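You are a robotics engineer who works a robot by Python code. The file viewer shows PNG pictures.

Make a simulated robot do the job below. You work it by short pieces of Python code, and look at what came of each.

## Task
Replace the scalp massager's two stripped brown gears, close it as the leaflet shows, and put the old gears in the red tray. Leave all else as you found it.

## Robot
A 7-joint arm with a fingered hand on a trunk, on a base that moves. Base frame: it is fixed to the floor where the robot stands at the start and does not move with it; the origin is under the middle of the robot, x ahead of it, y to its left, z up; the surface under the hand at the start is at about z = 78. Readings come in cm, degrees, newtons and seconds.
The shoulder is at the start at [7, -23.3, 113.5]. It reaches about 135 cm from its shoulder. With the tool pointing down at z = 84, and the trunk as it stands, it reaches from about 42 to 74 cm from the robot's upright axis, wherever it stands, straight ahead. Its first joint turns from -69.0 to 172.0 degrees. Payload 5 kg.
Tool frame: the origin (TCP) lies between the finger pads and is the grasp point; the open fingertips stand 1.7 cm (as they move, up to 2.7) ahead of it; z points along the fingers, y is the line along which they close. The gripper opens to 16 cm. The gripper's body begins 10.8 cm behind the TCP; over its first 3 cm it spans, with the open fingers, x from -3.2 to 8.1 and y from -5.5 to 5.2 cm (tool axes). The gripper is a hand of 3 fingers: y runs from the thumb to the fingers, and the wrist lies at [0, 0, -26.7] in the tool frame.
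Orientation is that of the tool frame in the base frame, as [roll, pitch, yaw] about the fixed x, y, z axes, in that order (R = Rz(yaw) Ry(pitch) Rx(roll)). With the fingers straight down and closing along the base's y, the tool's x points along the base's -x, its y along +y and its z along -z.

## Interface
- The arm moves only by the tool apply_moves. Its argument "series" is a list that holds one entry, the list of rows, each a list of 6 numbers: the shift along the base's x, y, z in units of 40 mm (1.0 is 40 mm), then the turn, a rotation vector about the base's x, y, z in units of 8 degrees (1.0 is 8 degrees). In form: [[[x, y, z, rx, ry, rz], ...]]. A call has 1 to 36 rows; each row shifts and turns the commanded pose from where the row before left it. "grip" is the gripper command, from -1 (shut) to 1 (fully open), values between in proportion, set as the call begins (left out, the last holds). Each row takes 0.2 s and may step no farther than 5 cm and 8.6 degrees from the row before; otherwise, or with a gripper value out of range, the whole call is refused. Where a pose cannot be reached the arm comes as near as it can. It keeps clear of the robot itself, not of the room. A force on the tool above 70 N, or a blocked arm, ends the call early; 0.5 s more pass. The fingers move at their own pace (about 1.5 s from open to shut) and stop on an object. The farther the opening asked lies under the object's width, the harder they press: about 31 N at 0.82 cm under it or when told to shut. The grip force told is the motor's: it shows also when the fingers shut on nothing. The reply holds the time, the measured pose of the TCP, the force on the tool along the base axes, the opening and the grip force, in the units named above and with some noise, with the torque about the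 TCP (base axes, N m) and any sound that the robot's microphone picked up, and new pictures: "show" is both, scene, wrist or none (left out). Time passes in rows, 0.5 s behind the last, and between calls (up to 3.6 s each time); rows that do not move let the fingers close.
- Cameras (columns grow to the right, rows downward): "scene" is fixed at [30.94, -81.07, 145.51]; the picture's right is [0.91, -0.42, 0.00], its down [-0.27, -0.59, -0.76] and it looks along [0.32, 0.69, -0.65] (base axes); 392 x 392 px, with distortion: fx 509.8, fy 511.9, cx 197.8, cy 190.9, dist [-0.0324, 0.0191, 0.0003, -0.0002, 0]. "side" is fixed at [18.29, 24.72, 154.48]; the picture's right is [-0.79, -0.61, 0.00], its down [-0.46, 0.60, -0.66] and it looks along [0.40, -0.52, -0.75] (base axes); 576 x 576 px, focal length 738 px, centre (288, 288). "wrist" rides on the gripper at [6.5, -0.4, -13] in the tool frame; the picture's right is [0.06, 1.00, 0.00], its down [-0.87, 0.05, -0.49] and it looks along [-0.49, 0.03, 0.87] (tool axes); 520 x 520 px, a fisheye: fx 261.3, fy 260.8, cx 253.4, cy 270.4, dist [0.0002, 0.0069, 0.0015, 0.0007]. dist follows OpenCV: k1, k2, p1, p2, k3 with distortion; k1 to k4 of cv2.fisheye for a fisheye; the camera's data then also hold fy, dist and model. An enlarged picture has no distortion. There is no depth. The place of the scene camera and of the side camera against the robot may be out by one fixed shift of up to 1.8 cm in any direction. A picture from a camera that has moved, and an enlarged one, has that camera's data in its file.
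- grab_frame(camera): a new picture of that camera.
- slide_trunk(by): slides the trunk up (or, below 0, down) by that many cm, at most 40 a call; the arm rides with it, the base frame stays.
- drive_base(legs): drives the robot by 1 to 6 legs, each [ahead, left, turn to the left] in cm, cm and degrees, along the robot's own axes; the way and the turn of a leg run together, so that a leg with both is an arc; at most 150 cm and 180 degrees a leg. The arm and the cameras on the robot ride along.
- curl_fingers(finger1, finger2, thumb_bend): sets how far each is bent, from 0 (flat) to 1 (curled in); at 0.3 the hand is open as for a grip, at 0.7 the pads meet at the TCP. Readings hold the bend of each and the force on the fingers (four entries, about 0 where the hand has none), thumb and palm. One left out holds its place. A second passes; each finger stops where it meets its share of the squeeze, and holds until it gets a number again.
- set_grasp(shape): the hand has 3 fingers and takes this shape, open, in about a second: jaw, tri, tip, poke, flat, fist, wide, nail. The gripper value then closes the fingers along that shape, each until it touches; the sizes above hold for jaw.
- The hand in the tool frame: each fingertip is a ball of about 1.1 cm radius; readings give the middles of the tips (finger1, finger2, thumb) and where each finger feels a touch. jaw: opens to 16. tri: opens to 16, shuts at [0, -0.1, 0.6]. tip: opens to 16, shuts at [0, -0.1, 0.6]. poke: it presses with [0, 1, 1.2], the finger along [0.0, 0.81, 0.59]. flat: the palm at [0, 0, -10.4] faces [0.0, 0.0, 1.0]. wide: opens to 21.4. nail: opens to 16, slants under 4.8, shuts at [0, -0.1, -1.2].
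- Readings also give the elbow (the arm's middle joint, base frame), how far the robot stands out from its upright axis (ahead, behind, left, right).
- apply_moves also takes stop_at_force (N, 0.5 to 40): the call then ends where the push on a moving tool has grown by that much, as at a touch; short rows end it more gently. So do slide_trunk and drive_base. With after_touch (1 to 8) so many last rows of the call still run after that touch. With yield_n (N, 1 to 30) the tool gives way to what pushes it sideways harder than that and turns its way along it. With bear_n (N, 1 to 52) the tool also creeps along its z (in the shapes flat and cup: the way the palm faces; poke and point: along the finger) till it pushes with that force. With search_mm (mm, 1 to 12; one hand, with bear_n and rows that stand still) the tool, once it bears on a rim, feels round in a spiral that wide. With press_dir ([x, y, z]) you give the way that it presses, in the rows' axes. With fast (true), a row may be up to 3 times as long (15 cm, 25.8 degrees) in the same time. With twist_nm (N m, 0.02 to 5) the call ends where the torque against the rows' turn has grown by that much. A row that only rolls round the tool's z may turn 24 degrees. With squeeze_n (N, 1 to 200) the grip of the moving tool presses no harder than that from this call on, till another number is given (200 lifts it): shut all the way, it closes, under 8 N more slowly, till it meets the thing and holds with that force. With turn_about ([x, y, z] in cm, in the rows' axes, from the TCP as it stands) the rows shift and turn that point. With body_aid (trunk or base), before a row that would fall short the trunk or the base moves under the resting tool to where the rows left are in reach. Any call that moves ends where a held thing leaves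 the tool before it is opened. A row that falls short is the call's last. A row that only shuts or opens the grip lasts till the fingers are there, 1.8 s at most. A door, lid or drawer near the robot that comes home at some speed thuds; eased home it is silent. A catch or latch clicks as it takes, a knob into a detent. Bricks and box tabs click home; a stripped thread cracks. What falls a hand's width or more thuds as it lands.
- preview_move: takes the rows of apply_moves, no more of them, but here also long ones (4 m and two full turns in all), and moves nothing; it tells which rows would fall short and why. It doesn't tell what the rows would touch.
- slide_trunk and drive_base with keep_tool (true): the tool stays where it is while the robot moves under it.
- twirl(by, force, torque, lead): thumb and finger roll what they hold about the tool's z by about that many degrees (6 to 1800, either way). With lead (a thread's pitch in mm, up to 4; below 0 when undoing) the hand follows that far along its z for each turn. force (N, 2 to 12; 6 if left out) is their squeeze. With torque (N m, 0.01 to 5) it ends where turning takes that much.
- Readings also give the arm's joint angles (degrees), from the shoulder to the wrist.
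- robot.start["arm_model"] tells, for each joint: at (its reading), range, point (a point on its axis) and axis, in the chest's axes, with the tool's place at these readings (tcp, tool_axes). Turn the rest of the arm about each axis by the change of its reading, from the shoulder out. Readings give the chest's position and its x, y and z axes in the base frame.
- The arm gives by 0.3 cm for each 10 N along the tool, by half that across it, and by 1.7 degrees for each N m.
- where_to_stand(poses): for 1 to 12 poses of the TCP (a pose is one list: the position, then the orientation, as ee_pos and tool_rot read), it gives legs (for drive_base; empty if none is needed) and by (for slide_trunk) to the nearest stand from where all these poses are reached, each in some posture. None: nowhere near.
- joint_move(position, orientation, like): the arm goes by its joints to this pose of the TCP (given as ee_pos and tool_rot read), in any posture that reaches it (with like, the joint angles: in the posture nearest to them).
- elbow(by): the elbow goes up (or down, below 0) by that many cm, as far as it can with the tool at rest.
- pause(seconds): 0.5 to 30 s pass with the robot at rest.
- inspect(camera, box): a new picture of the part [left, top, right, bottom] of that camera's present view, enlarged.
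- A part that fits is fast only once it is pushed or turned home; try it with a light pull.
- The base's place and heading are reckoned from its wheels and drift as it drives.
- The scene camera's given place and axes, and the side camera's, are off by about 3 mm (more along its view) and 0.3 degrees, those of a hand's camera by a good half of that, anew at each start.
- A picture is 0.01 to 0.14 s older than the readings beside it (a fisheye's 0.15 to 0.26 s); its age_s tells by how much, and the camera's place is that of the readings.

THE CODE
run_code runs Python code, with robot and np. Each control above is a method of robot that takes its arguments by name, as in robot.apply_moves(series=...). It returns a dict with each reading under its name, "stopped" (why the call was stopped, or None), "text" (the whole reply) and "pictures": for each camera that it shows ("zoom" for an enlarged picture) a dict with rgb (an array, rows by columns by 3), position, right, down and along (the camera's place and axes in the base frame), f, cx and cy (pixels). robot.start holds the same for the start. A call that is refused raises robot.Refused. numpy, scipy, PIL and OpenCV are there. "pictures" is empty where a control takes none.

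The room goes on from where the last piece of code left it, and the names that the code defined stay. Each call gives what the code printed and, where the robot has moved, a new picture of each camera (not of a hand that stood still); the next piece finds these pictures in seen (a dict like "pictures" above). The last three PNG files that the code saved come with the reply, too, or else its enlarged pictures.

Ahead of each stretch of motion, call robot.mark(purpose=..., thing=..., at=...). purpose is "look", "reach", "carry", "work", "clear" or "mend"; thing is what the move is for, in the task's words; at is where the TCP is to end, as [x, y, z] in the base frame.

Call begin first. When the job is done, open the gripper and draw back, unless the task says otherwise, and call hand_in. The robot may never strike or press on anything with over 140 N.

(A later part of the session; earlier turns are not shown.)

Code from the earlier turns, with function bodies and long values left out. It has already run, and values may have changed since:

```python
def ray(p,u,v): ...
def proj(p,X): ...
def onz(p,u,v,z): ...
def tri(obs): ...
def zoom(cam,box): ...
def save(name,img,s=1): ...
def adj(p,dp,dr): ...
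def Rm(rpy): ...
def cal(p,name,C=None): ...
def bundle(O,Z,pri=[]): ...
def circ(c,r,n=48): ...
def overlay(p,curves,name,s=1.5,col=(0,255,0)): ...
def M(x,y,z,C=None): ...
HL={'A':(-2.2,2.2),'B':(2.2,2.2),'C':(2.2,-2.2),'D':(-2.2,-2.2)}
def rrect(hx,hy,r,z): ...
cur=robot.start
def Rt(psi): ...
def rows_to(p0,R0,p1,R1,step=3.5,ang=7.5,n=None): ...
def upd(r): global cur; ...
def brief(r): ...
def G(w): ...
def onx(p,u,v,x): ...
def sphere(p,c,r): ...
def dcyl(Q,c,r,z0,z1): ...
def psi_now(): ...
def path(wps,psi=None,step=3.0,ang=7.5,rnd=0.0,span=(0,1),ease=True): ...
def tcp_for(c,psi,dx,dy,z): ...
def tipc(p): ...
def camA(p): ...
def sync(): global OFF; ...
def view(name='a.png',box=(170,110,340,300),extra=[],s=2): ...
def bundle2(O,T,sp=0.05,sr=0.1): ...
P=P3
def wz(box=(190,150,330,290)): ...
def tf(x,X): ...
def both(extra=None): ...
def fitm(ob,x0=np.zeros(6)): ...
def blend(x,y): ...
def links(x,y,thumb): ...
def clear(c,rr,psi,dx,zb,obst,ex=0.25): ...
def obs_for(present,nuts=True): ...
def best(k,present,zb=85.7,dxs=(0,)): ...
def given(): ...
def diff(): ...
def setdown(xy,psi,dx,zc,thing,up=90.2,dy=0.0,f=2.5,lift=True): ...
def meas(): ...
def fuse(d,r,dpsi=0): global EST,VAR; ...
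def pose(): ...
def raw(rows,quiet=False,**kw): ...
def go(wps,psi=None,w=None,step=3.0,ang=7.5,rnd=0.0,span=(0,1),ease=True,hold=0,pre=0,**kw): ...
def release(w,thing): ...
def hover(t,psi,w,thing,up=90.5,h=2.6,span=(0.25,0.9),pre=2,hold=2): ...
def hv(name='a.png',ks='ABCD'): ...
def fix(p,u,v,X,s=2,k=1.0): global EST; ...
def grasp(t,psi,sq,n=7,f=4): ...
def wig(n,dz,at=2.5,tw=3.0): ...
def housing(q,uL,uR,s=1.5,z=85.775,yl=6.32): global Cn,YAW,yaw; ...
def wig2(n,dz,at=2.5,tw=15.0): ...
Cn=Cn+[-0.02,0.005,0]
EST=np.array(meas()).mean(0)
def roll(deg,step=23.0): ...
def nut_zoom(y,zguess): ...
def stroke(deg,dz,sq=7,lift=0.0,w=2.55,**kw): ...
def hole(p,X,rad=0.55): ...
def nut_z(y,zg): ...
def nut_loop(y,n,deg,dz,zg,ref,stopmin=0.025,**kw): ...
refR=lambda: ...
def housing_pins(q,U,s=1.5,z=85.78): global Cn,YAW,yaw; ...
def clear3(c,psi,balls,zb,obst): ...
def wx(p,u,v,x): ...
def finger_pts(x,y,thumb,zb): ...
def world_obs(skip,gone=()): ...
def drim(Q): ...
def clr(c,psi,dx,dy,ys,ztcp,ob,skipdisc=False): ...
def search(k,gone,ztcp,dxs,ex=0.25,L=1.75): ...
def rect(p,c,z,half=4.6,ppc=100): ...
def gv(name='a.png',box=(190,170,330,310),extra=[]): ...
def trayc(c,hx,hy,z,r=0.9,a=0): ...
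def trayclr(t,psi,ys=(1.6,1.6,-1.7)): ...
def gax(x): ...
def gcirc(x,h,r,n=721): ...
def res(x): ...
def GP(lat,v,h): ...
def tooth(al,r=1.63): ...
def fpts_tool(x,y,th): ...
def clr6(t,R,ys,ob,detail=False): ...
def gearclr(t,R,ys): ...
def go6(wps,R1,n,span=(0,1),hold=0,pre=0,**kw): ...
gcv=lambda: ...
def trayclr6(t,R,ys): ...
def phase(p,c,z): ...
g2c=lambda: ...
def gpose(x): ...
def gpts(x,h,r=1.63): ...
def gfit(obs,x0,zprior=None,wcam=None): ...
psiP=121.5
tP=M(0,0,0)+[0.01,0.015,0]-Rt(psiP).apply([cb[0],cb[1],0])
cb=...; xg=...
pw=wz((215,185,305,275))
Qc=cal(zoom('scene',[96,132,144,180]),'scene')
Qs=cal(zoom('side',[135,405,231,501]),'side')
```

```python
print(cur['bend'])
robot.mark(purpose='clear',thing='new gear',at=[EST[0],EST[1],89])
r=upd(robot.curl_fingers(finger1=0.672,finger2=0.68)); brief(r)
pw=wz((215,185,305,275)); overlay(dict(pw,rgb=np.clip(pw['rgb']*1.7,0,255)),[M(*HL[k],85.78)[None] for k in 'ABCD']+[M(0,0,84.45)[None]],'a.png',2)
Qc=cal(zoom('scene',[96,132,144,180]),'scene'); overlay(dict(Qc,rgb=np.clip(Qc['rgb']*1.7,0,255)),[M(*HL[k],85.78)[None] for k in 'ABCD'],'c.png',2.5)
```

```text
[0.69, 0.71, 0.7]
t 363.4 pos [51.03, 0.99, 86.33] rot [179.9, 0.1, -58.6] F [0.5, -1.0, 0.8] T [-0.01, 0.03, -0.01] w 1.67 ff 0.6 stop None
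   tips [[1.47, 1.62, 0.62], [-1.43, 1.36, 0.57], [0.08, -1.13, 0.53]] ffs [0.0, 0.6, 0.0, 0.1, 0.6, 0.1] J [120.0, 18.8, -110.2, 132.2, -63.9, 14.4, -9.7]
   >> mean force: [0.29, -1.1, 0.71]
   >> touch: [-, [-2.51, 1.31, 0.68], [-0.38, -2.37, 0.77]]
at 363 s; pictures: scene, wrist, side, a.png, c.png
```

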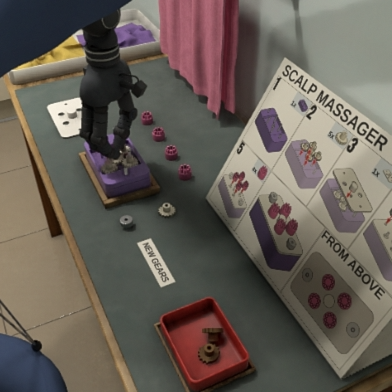

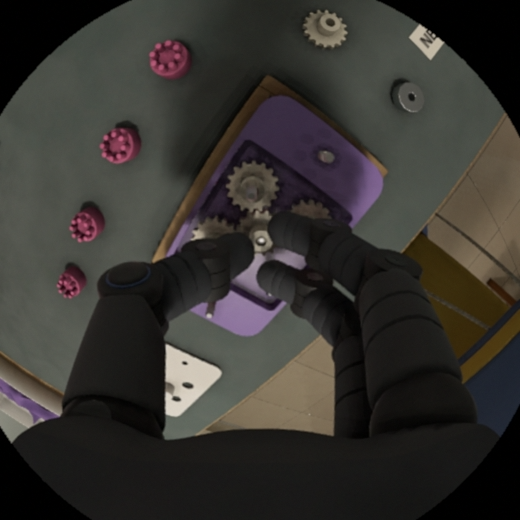

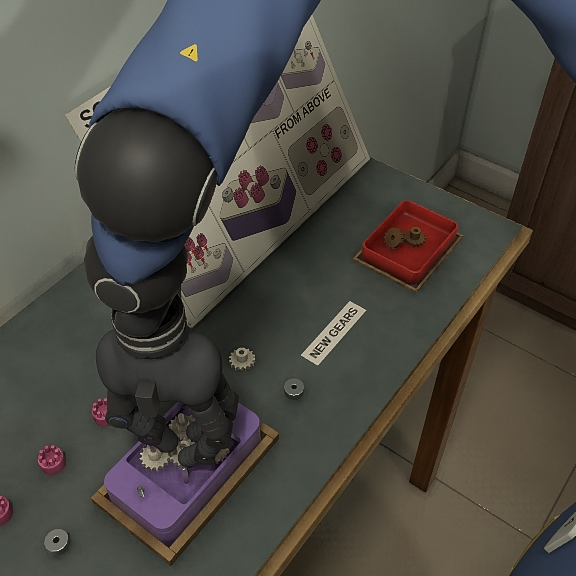

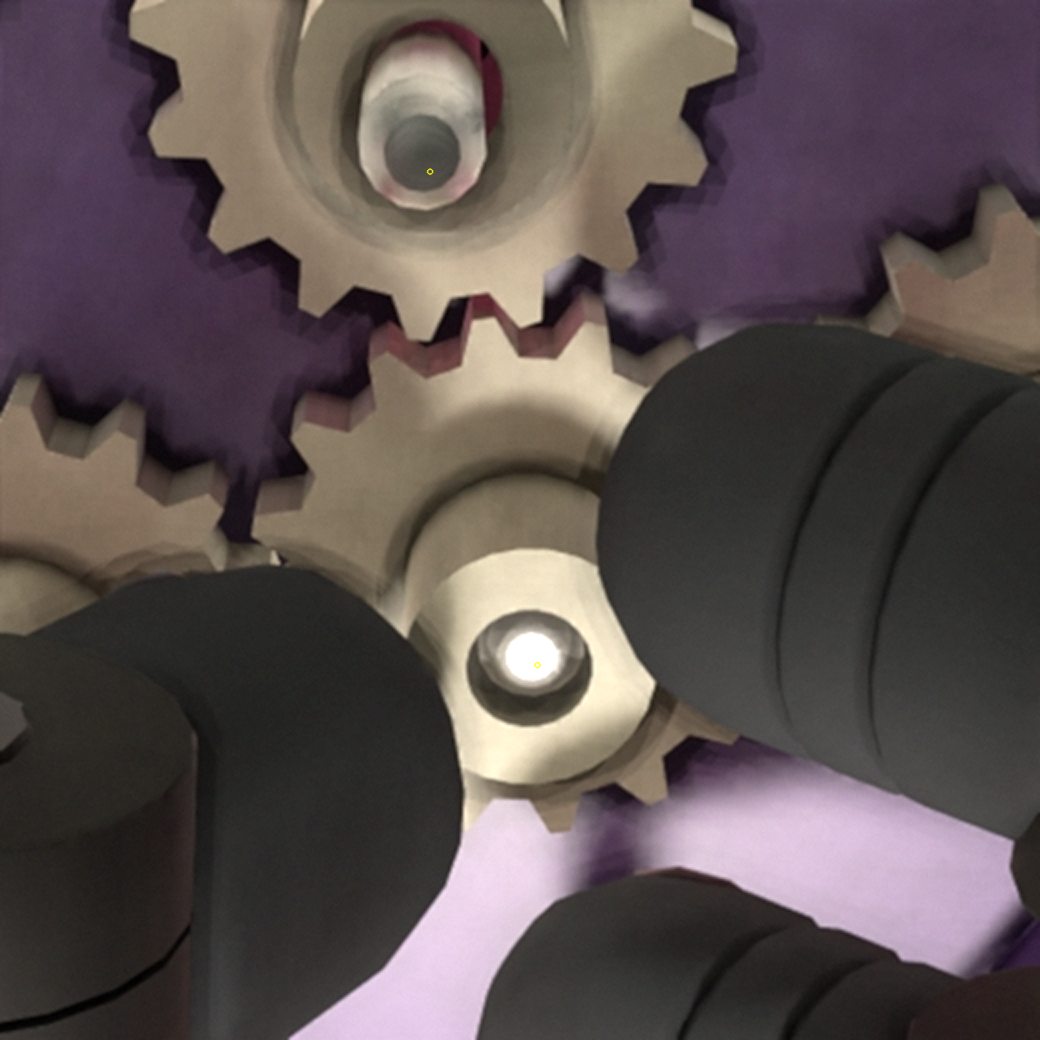

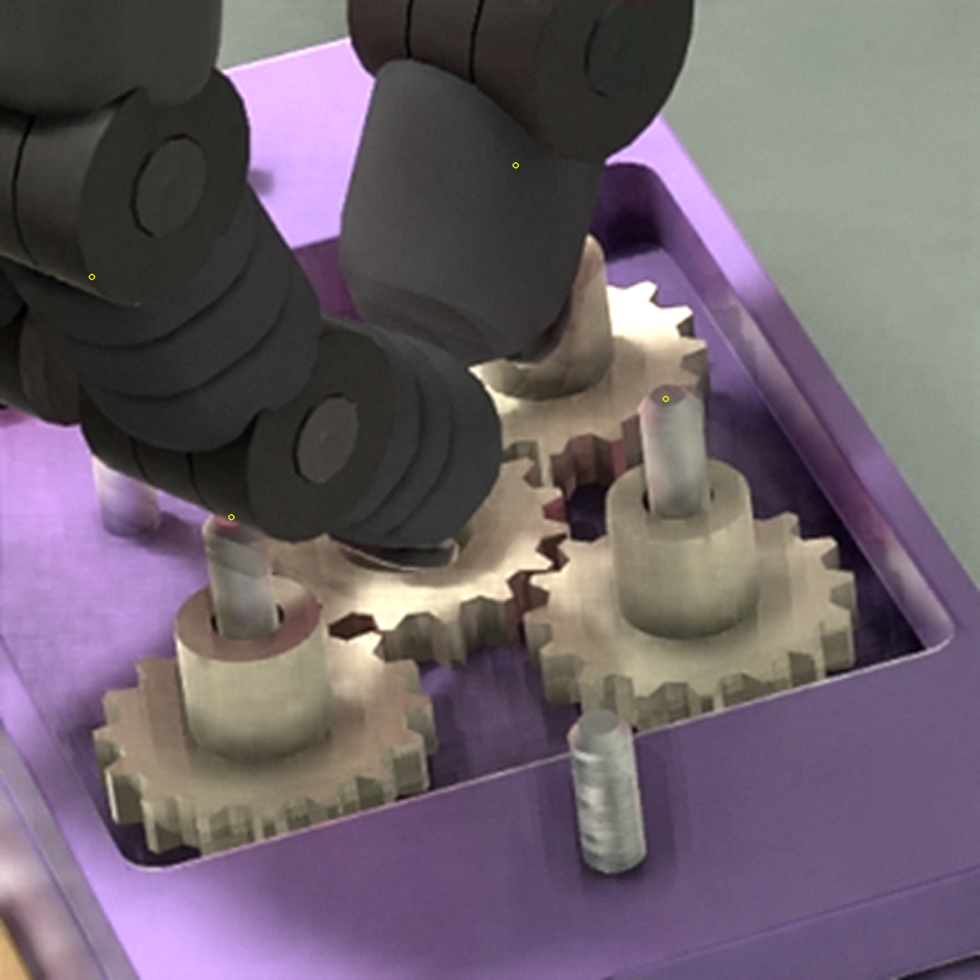

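```python
r=raw([[0,0,z/4,0,0,0] for z in (0.4,0.7,1.0)],quiet=True,stop_at_force=4); print(r['stopped'],r['finger forces'])
psi1=92.2; t1=tcp_for(P['g1'],psi1,0,0.45,81.76); p0=EST.copy()
robot.mark(purpose='reach',thing='new gear',at=list(t1))
r=go([p0+[0,0,1.2],[t1[0]-0.8,t1[1]+2.0,89.0],t1+[0,0,4.0],t1+[0,0,2.0]],psi1,w=1.3,step=2.6,ang=7.5,rnd=1.8,span=(0.1,0.8),hold=2,squeeze_n=200)
g1c=lambda:[circ(np.r_[P['g1'][:2],80.98],0.7),circ(np.r_[P['g1'][:2],80.98],0.35)]
p=view('a.png',(190,170,330,310),g1c())
q=cal(zoom('side',[120,380,250,510]),'side'); overlay(q,[M(*HL[k],85.78)[None] for k in 'ABCD']+[circ(M(0,0,84.57),0.7)],'c.png',1.5)
```

```text
stopped in row 2: the held thing left the tool; the commanded pose is now the measured one [0.0, 0.0, 0.0, 0.0, 0.0, 0.1]
t 366.7 pos [55.98, -14.4, 83.49] rot [-179.9, 0.0, -87.8] F [0.6, 0.0, -0.3] T [-0.02, -0.02, 0.0] w 1.21 ff 0.1 stop None
   tips [[1.44, 1.58, 0.54], [-1.51, 1.67, 0.53], [0.01, -1.85, 0.53]] ffs [0.0, 0.0, 0.0, 0.0, 0.1, 0.0] J [119.3, 35.7, -117.8, 132.7, -67.2, 10.5, 1.2]
   >> mean force: [0.1, -0.13, -0.2]
   >> joints allow a turn about the tool's z of: [170.0, -170.0]
   pred [ 55.907 -14.469  83.76 ] read-pred [ 0.073  0.069 -0.27 ] cam-pred [ 0.015  0.156 -0.161] EST [ 55.935 -14.398  83.607]
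at 367 s; pictures: scene, wrist, side, a.png, c.png
```

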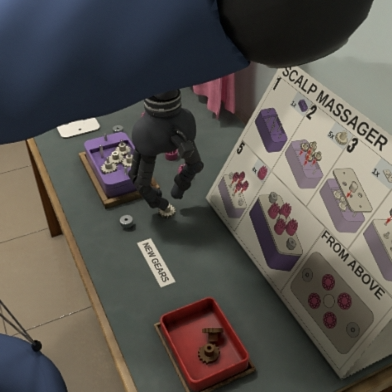

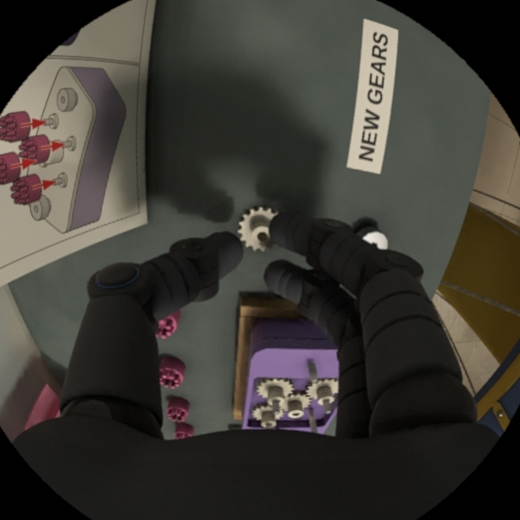

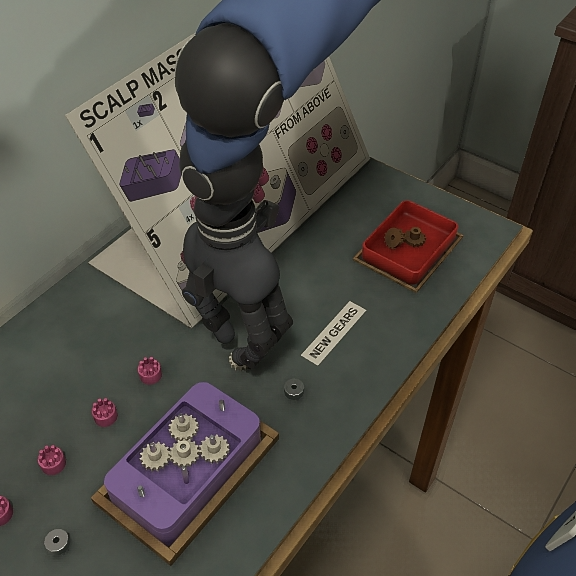

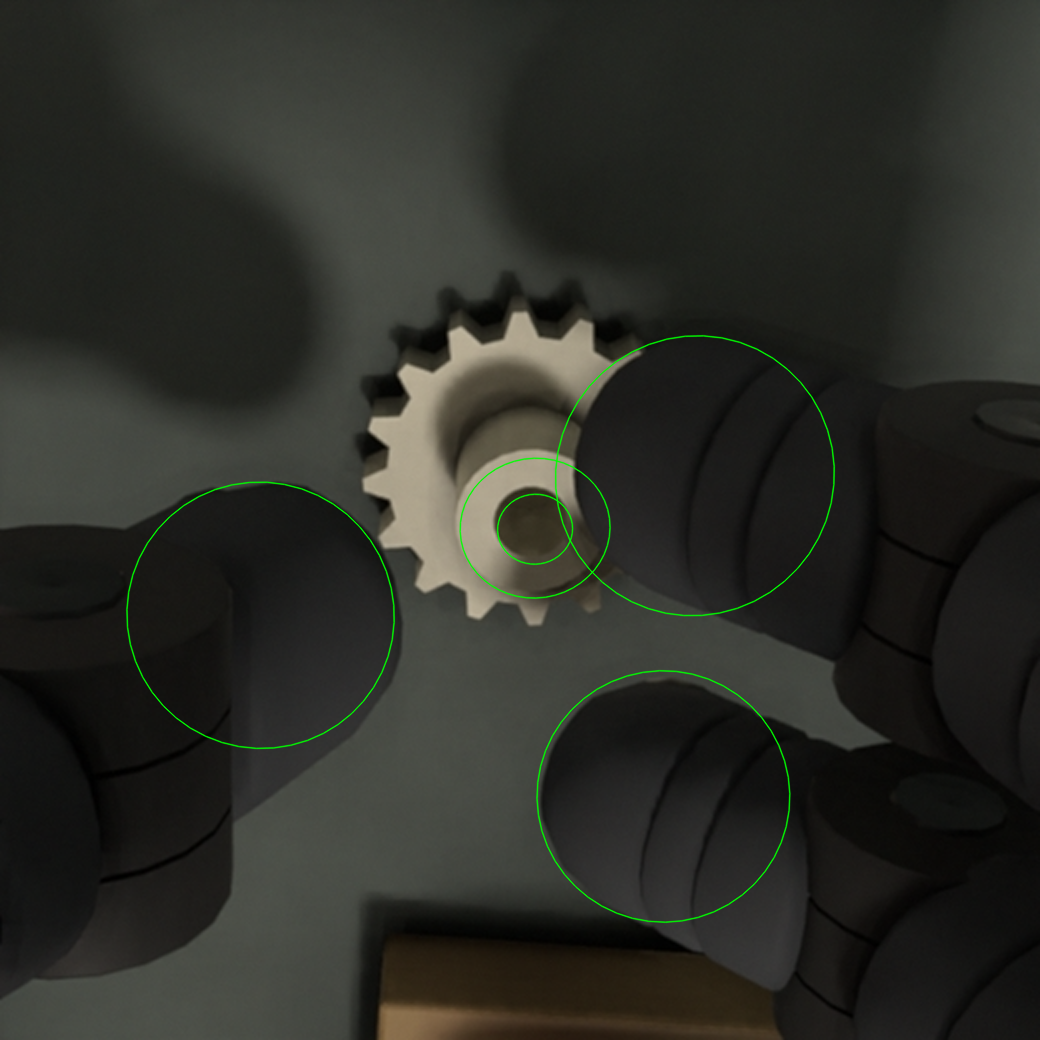

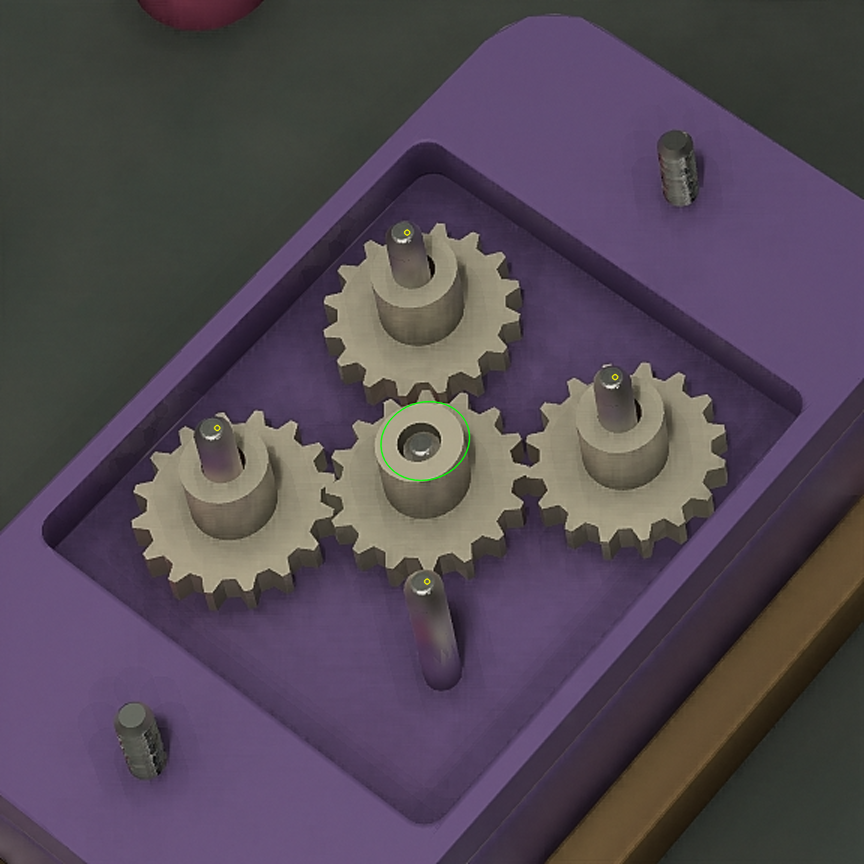

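```python
housing_pins(q,dict(A=(422,582),B=(210,428),C=(403,232),D=(611,377)))
for k,c in dict(HL,M=(0,0)).items():
    if k!='A': print(k,phase(q,M(*c,0),83.37)[2])
save('c.png',rect(q,Cn,83.37))
fix(p,532,521,np.r_[P['g1'][:2],80.98])
r=go([t1+[0,0,1.3],t1],psi1,step=0.5,ease=False,span=(0,0.3),stop_at_force=2,hold=2)
p=view('a.png',(190,170,330,310),g1c())
Qc=cal(zoom('scene',[143,180,191,228]),'scene'); overlay(dict(Qc,rgb=np.clip(Qc['rgb']*1.7,0,255)),tipc(dict(Qc,ee=p['ee'],R=p['R'],tips=p['tips']))+g1c(),'b.png',2.2)
```

```text
[50.646  0.566  0.   ] 0.8111777255218495 [ 0.009 -0.003 -0.023 -0.022  0.003  0.013  0.011  0.012 -0.007]
B (16, 22.1, 7.3)
C (16, 21.0, 9.3)
D (16, 19.3, 7.3)
M (16, 22.2, 21.0)
fix [-0.039  0.082  0.   ]
t 368.1 pos [56.06, -14.59, 81.81] rot [-179.9, 0.0, -87.8] F [-0.1, 0.2, -0.2] T [0.0, 0.0, -0.03] w 1.21 ff 0.0 stop None
   tips [[1.44, 1.58, 0.54], [-1.51, 1.67, 0.53], [0.01, -1.85, 0.53]] ffs [0.1, 0.0, 0.0, 0.0, 0.0, 0.0] J [117.6, 35.6, -118.4, 132.6, -66.9, 8.5, 0.9]
   >> mean force: [0.16, -0.07, 0.28]
   >> joints allow a turn about the tool's z of: [170.0, -170.0]
   pred [ 55.907 -14.469  81.76 ] read-pred [ 0.153 -0.121  0.05 ] cam-pred [-0.135  0.006  0.009] EST [ 55.91  -14.483  81.774]
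at 368 s; pictures: scene, wrist, side, c.png, a.png, b.png
```

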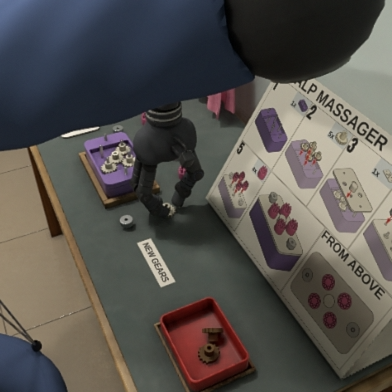

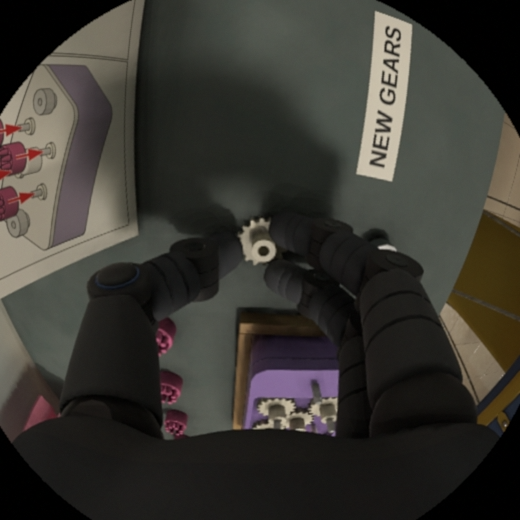

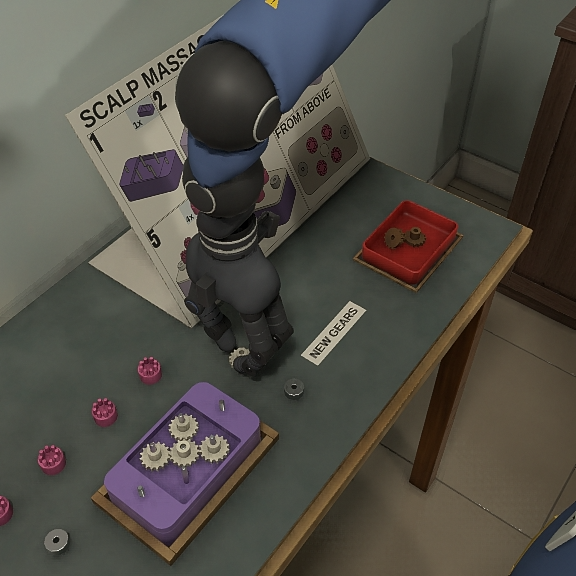

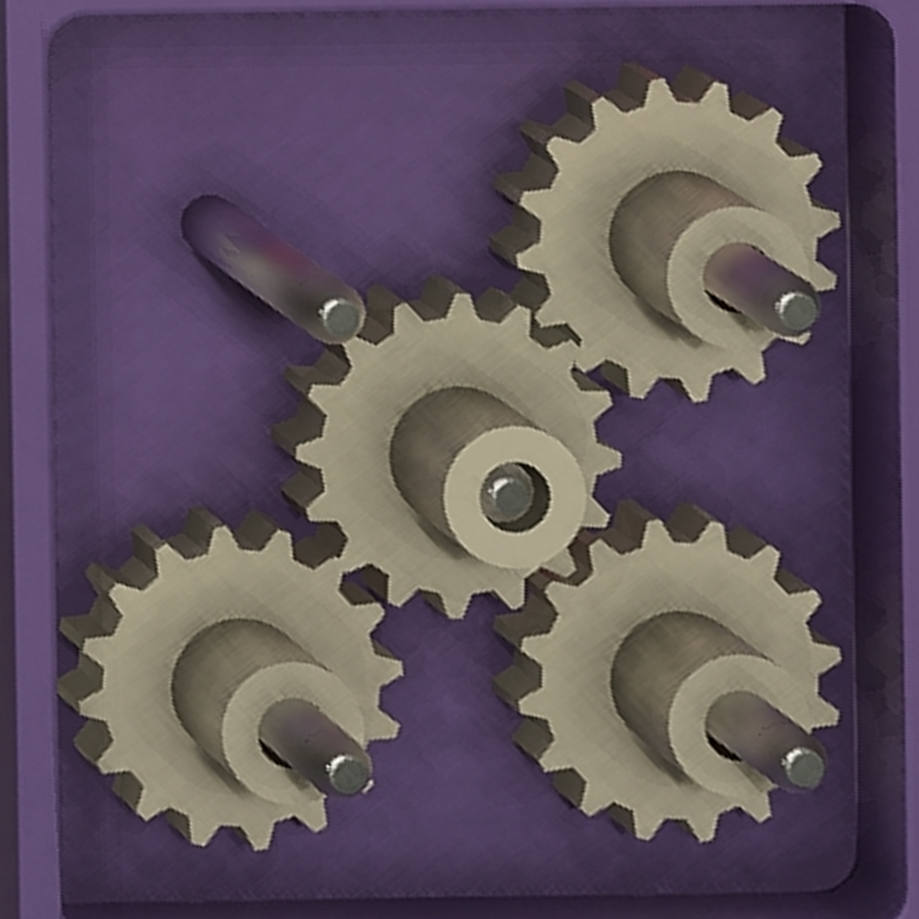

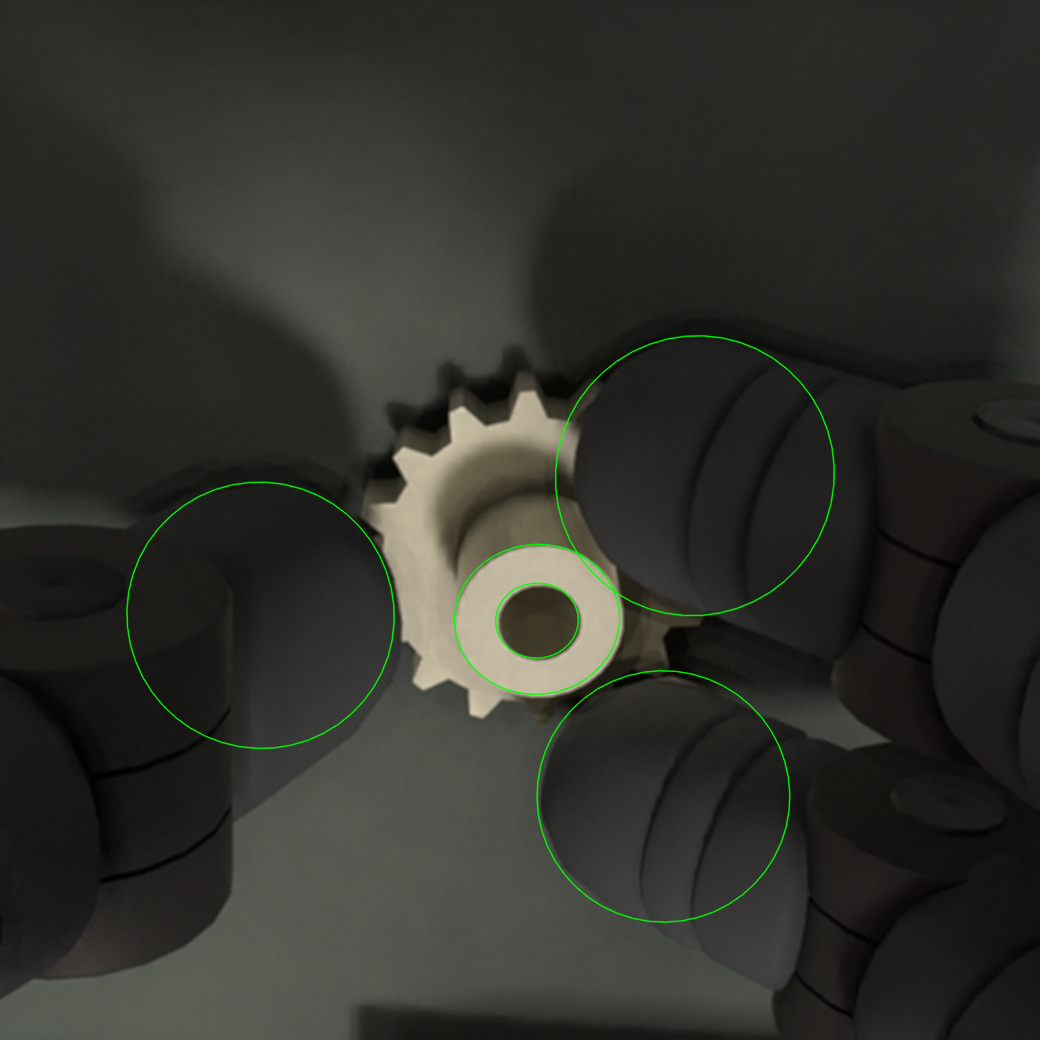

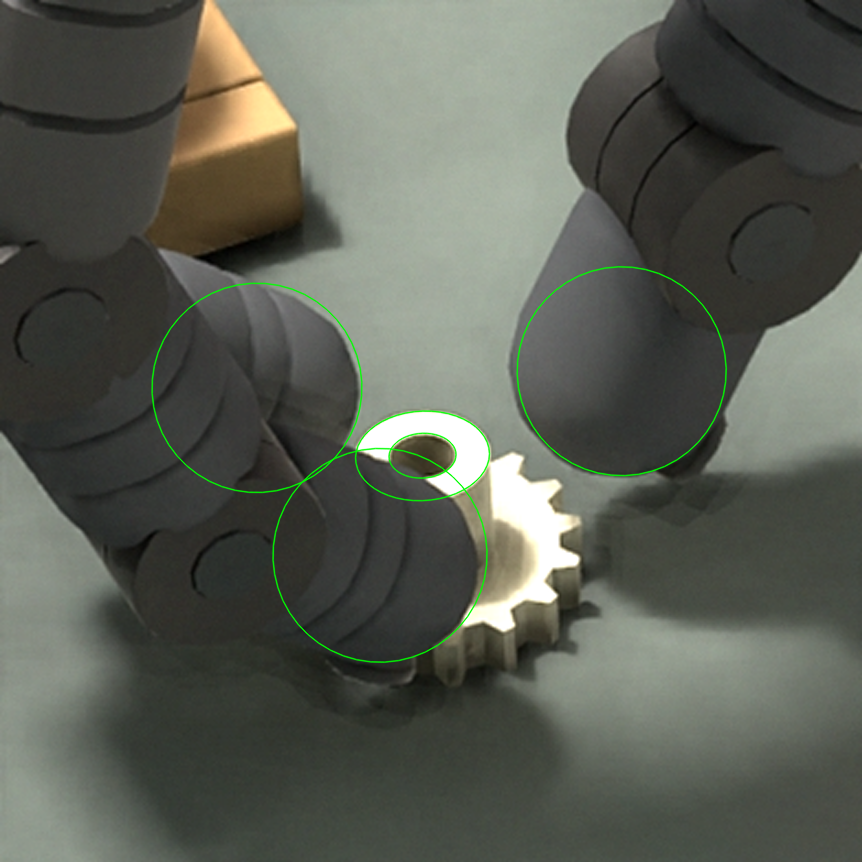

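```python
r=raw([[0]*6]*6,grip=-1,squeeze_n=4)
pw=wz((220,195,300,275)); save('a.png',np.clip(pw['rgb']*2.0,0,255),2)
Qc=cal(zoom('scene',[143,180,191,228]),'scene'); overlay(dict(Qc,rgb=np.clip(Qc['rgb']*1.5,0,255)),g1c(),'b.png',2.5)
obA=[((0,y),0.27,83.8,85.35) for y in(-6.32,6.32)]+[(HL[k],0.27,82.8,85.72) for k in 'BCD']+[(c,0.7,82.8,84.57) for c in [HL[k] for k in 'BCD']+[(0,0)]]+[(c,1.45,82.8,83.37) for c in [HL[k] for k in 'BCD']+[(0,0)]]
for z in (85.9,85.6,85.4):
    for psi in (84,91,98,104):
        R=Rt(psi); t=M(*HL['A'],z)-R.apply([0,0.45,0]); print(z,psi,[a for a,b in clr6(t,R,(1.1,0.9,-1.2),obA)],clr6(t,R,(1.7,1.7,-1.6),obA))
```

```text
t 369.9 pos [56.08, -14.64, 81.81] rot [-179.9, 0.0, -87.8] F [0.3, -0.4, 0.0] T [0.0, -0.02, -0.01] w 0.04 ff 3.6 stop None
   tips [[1.56, 1.07, 0.54], [-1.48, 0.97, 0.7], [0.06, -1.03, 0.46]] ffs [2.1, 2.1, 0.0, 0.0, 4.1, 0.1] J [117.6, 35.7, -118.4, 132.6, -66.9, 8.5, 0.9]
   >> mean force: [0.25, -0.01, 0.52]
   >> touch: [[0.68, 0.63, 0.79], [-0.73, 0.76, 0.84], [-0.06, 0.05, 0.85]]
   >> joints allow a turn about the tool's z of: [170.0, -170.0]
   pred [ 55.91  -14.483  81.774] read-pred [ 0.17  -0.157  0.036] cam-pred [-0.117 -0.03  -0.004] EST [ 55.916 -14.506  81.779]
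85.9 84 [0.71, 0.36, 0.41] [(0.49, 'rim'), (0.32, 'rim'), (0.3, ((0, 0), 0.7))]
85.9 91 [0.89, 0.39, 0.56] [(0.53, 'rim'), (0.4, 'rim'), (0.51, ((0, 0), 0.7))]
85.9 98 [0.99, 0.45, 0.73] [(0.57, 'rim'), (0.48, 'rim'), (0.53, ((2.2, 2.2), 0.27))]
85.9 104 [0.96, 0.53, 0.89] [(0.64, 'rim'), (0.35, 'rim'), (0.61, ((2.2, 2.2), 0.27))]
85.6 84 [0.53, 0.19, 0.26] [(0.21, 'rim'), (0.1, 'rim'), (0.15, ((0, 0), 0.7))]
85.6 91 [0.68, 0.24, 0.41] [(0.25, 'rim'), (0.25, 'rim'), (0.37, ((2.2, 2.2), 0.27))]
85.6 98 [0.74, 0.33, 0.53] [(0.33, 'rim'), (0.21, 'rim'), (0.38, ((2.2, 2.2), 0.27))]
85.6 104 [0.81, 0.42, 0.69] [(0.43, 'rim'), (0.18, 'rim'), (0.46, ((2.2, 2.2), 0.27))]
85.4 84 [0.41, 0.14, 0.19] [(0.01, 'rim'), (0.05, 'rim'), (0.07, ((0, 0), 0.7))]
85.4 91 [0.5, 0.24, 0.23] [(0.12, 'rim'), (0.11, 'rim'), (0.23, ((0, 0), 1.45))]
85.4 98 [0.58, 0.33, 0.4] [(0.24, 'rim'), (0.01, 'rim'), (0.28, ((2.2, 2.2), 0.27))]
85.4 104 [0.67, 0.38, 0.59] [(0.36, 'rim'), (0.01, 'rim'), (0.37, ((2.2, 2.2), 0.27))]
at 370 s; pictures: scene, wrist, side, a.png, b.png
```

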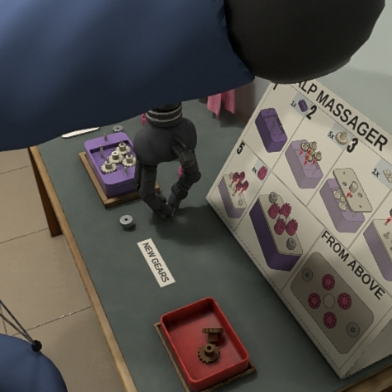

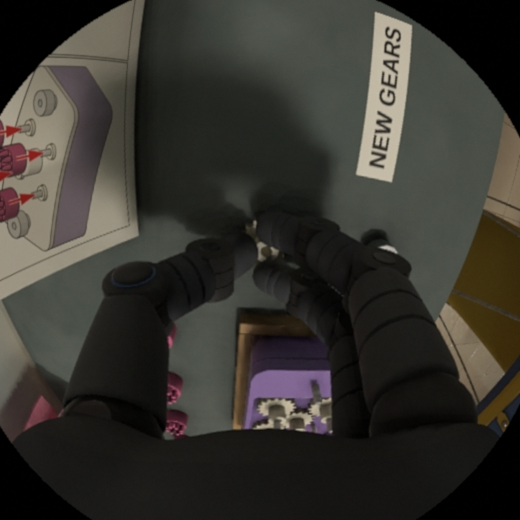

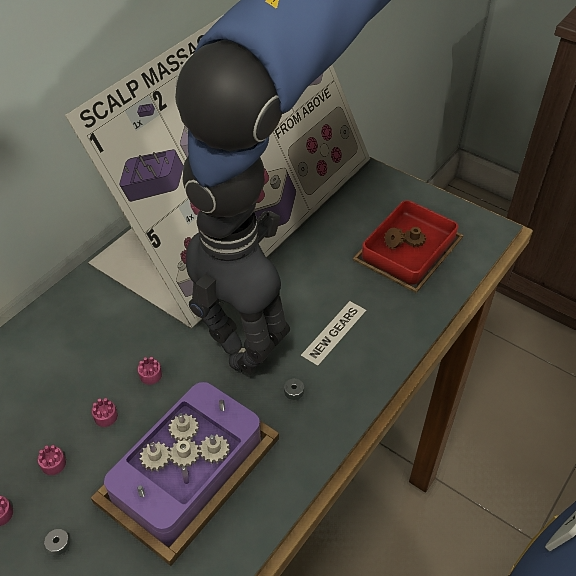

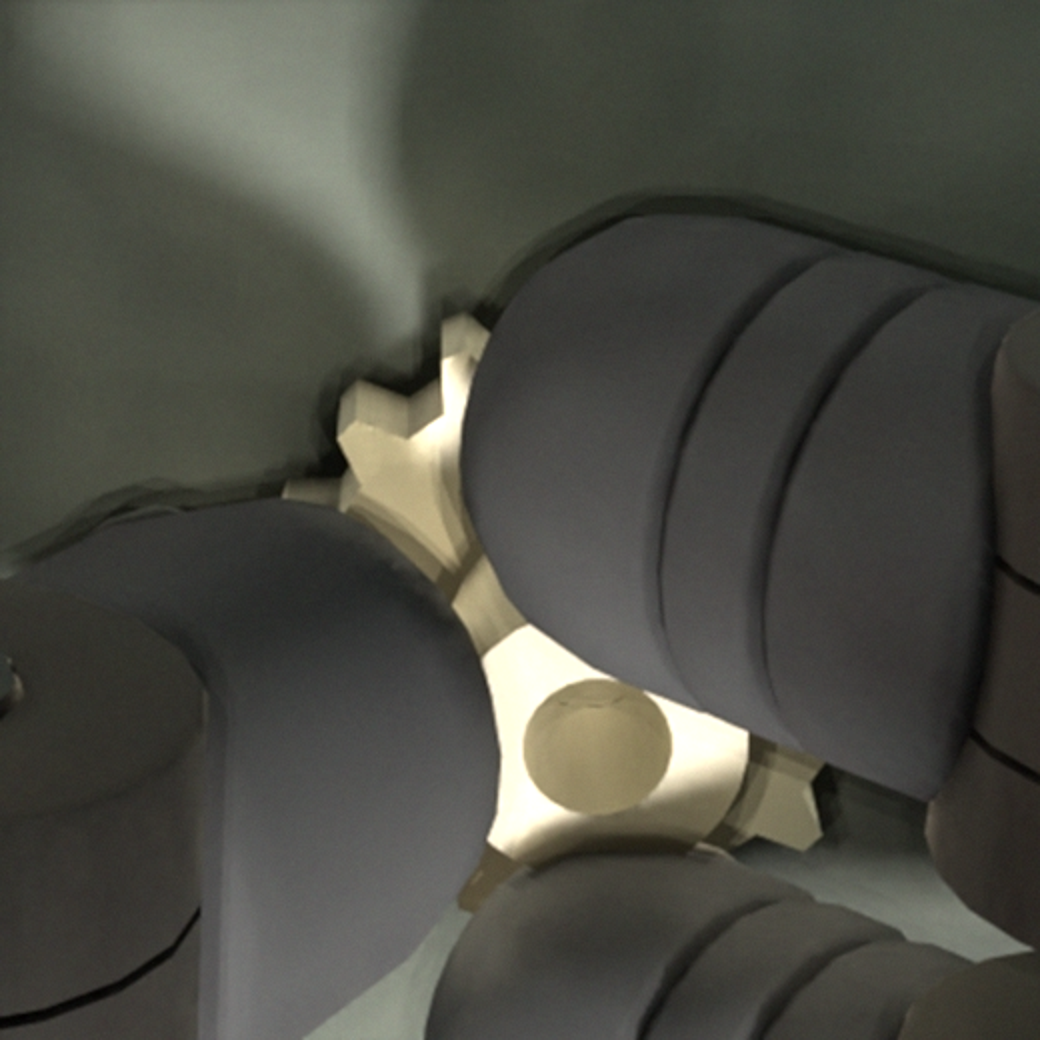

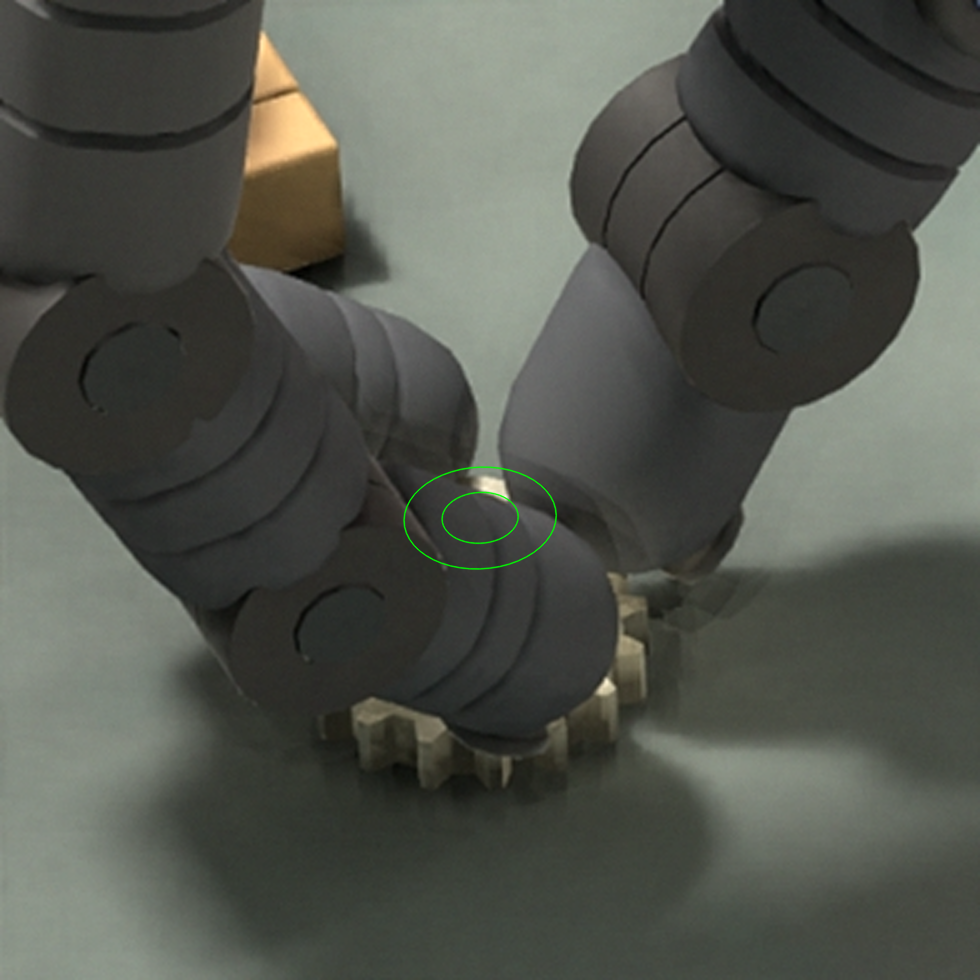

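```python
psiP=98.0; tP=M(*HL['A'],85.6)-Rt(psiP).apply([0.0,0.58,0]); p0=EST.copy()
robot.mark(purpose='carry',thing='new gear',at=list(tP))
r=go([p0+[0,0,4.0],[53.5,-9,89.9],[tP[0],tP[1],89.9],[tP[0],tP[1],88.75]],psiP,step=2.6,ang=7.5,rnd=1.5,span=(0.25,0.88),hold=2)
pins=lambda:[M(*HL[k],85.78)[None] for k in 'ABCD']+[M(0,0,84.45)[None]]
pw=wz((215,185,305,275)); overlay(dict(pw,rgb=np.clip(pw['rgb']*1.7,0,255)),pins(),'a.png',2)
Qc=cal(zoom('scene',[84,120,132,168]),'scene'); overlay(dict(Qc,rgb=np.clip(Qc['rgb']*1.7,0,255)),pins(),'c.png',2.5)
Qs=cal(zoom('side',[135,415,231,511]),'side'); save('b.png',np.clip(Qs['rgb']*1.7,0,255),1.7)
```

```text
t 372.7 pos [49.04, 2.84, 88.98] rot [179.9, -0.1, -82.0] F [-0.1, -0.5, -0.1] T [0.0, 0.0, -0.02] w 0.04 ff 4.4 stop None
   tips [[1.51, 0.83, 0.58], [-1.46, 0.79, 0.57], [0.04, -0.64, 0.38]] ffs [0.1, 0.0, 0.0, 0.1, 0.0, 0.0] J [121.6, 17.2, -106.9, 133.0, -64.5, 17.4, 17.2]
   >> mean force: [0.09, 0.49, -0.26]
   >> joints allow a turn about the tool's z of: [150.0, -190.0]
   pred [48.989  2.815 88.75 ] read-pred [0.051 0.025 0.23 ] cam-pred [-0.193 -0.144  0.2  ] EST [48.945  2.778 88.886]
at 373 s; pictures: scene, wrist, side, a.png, c.png, b.png
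```

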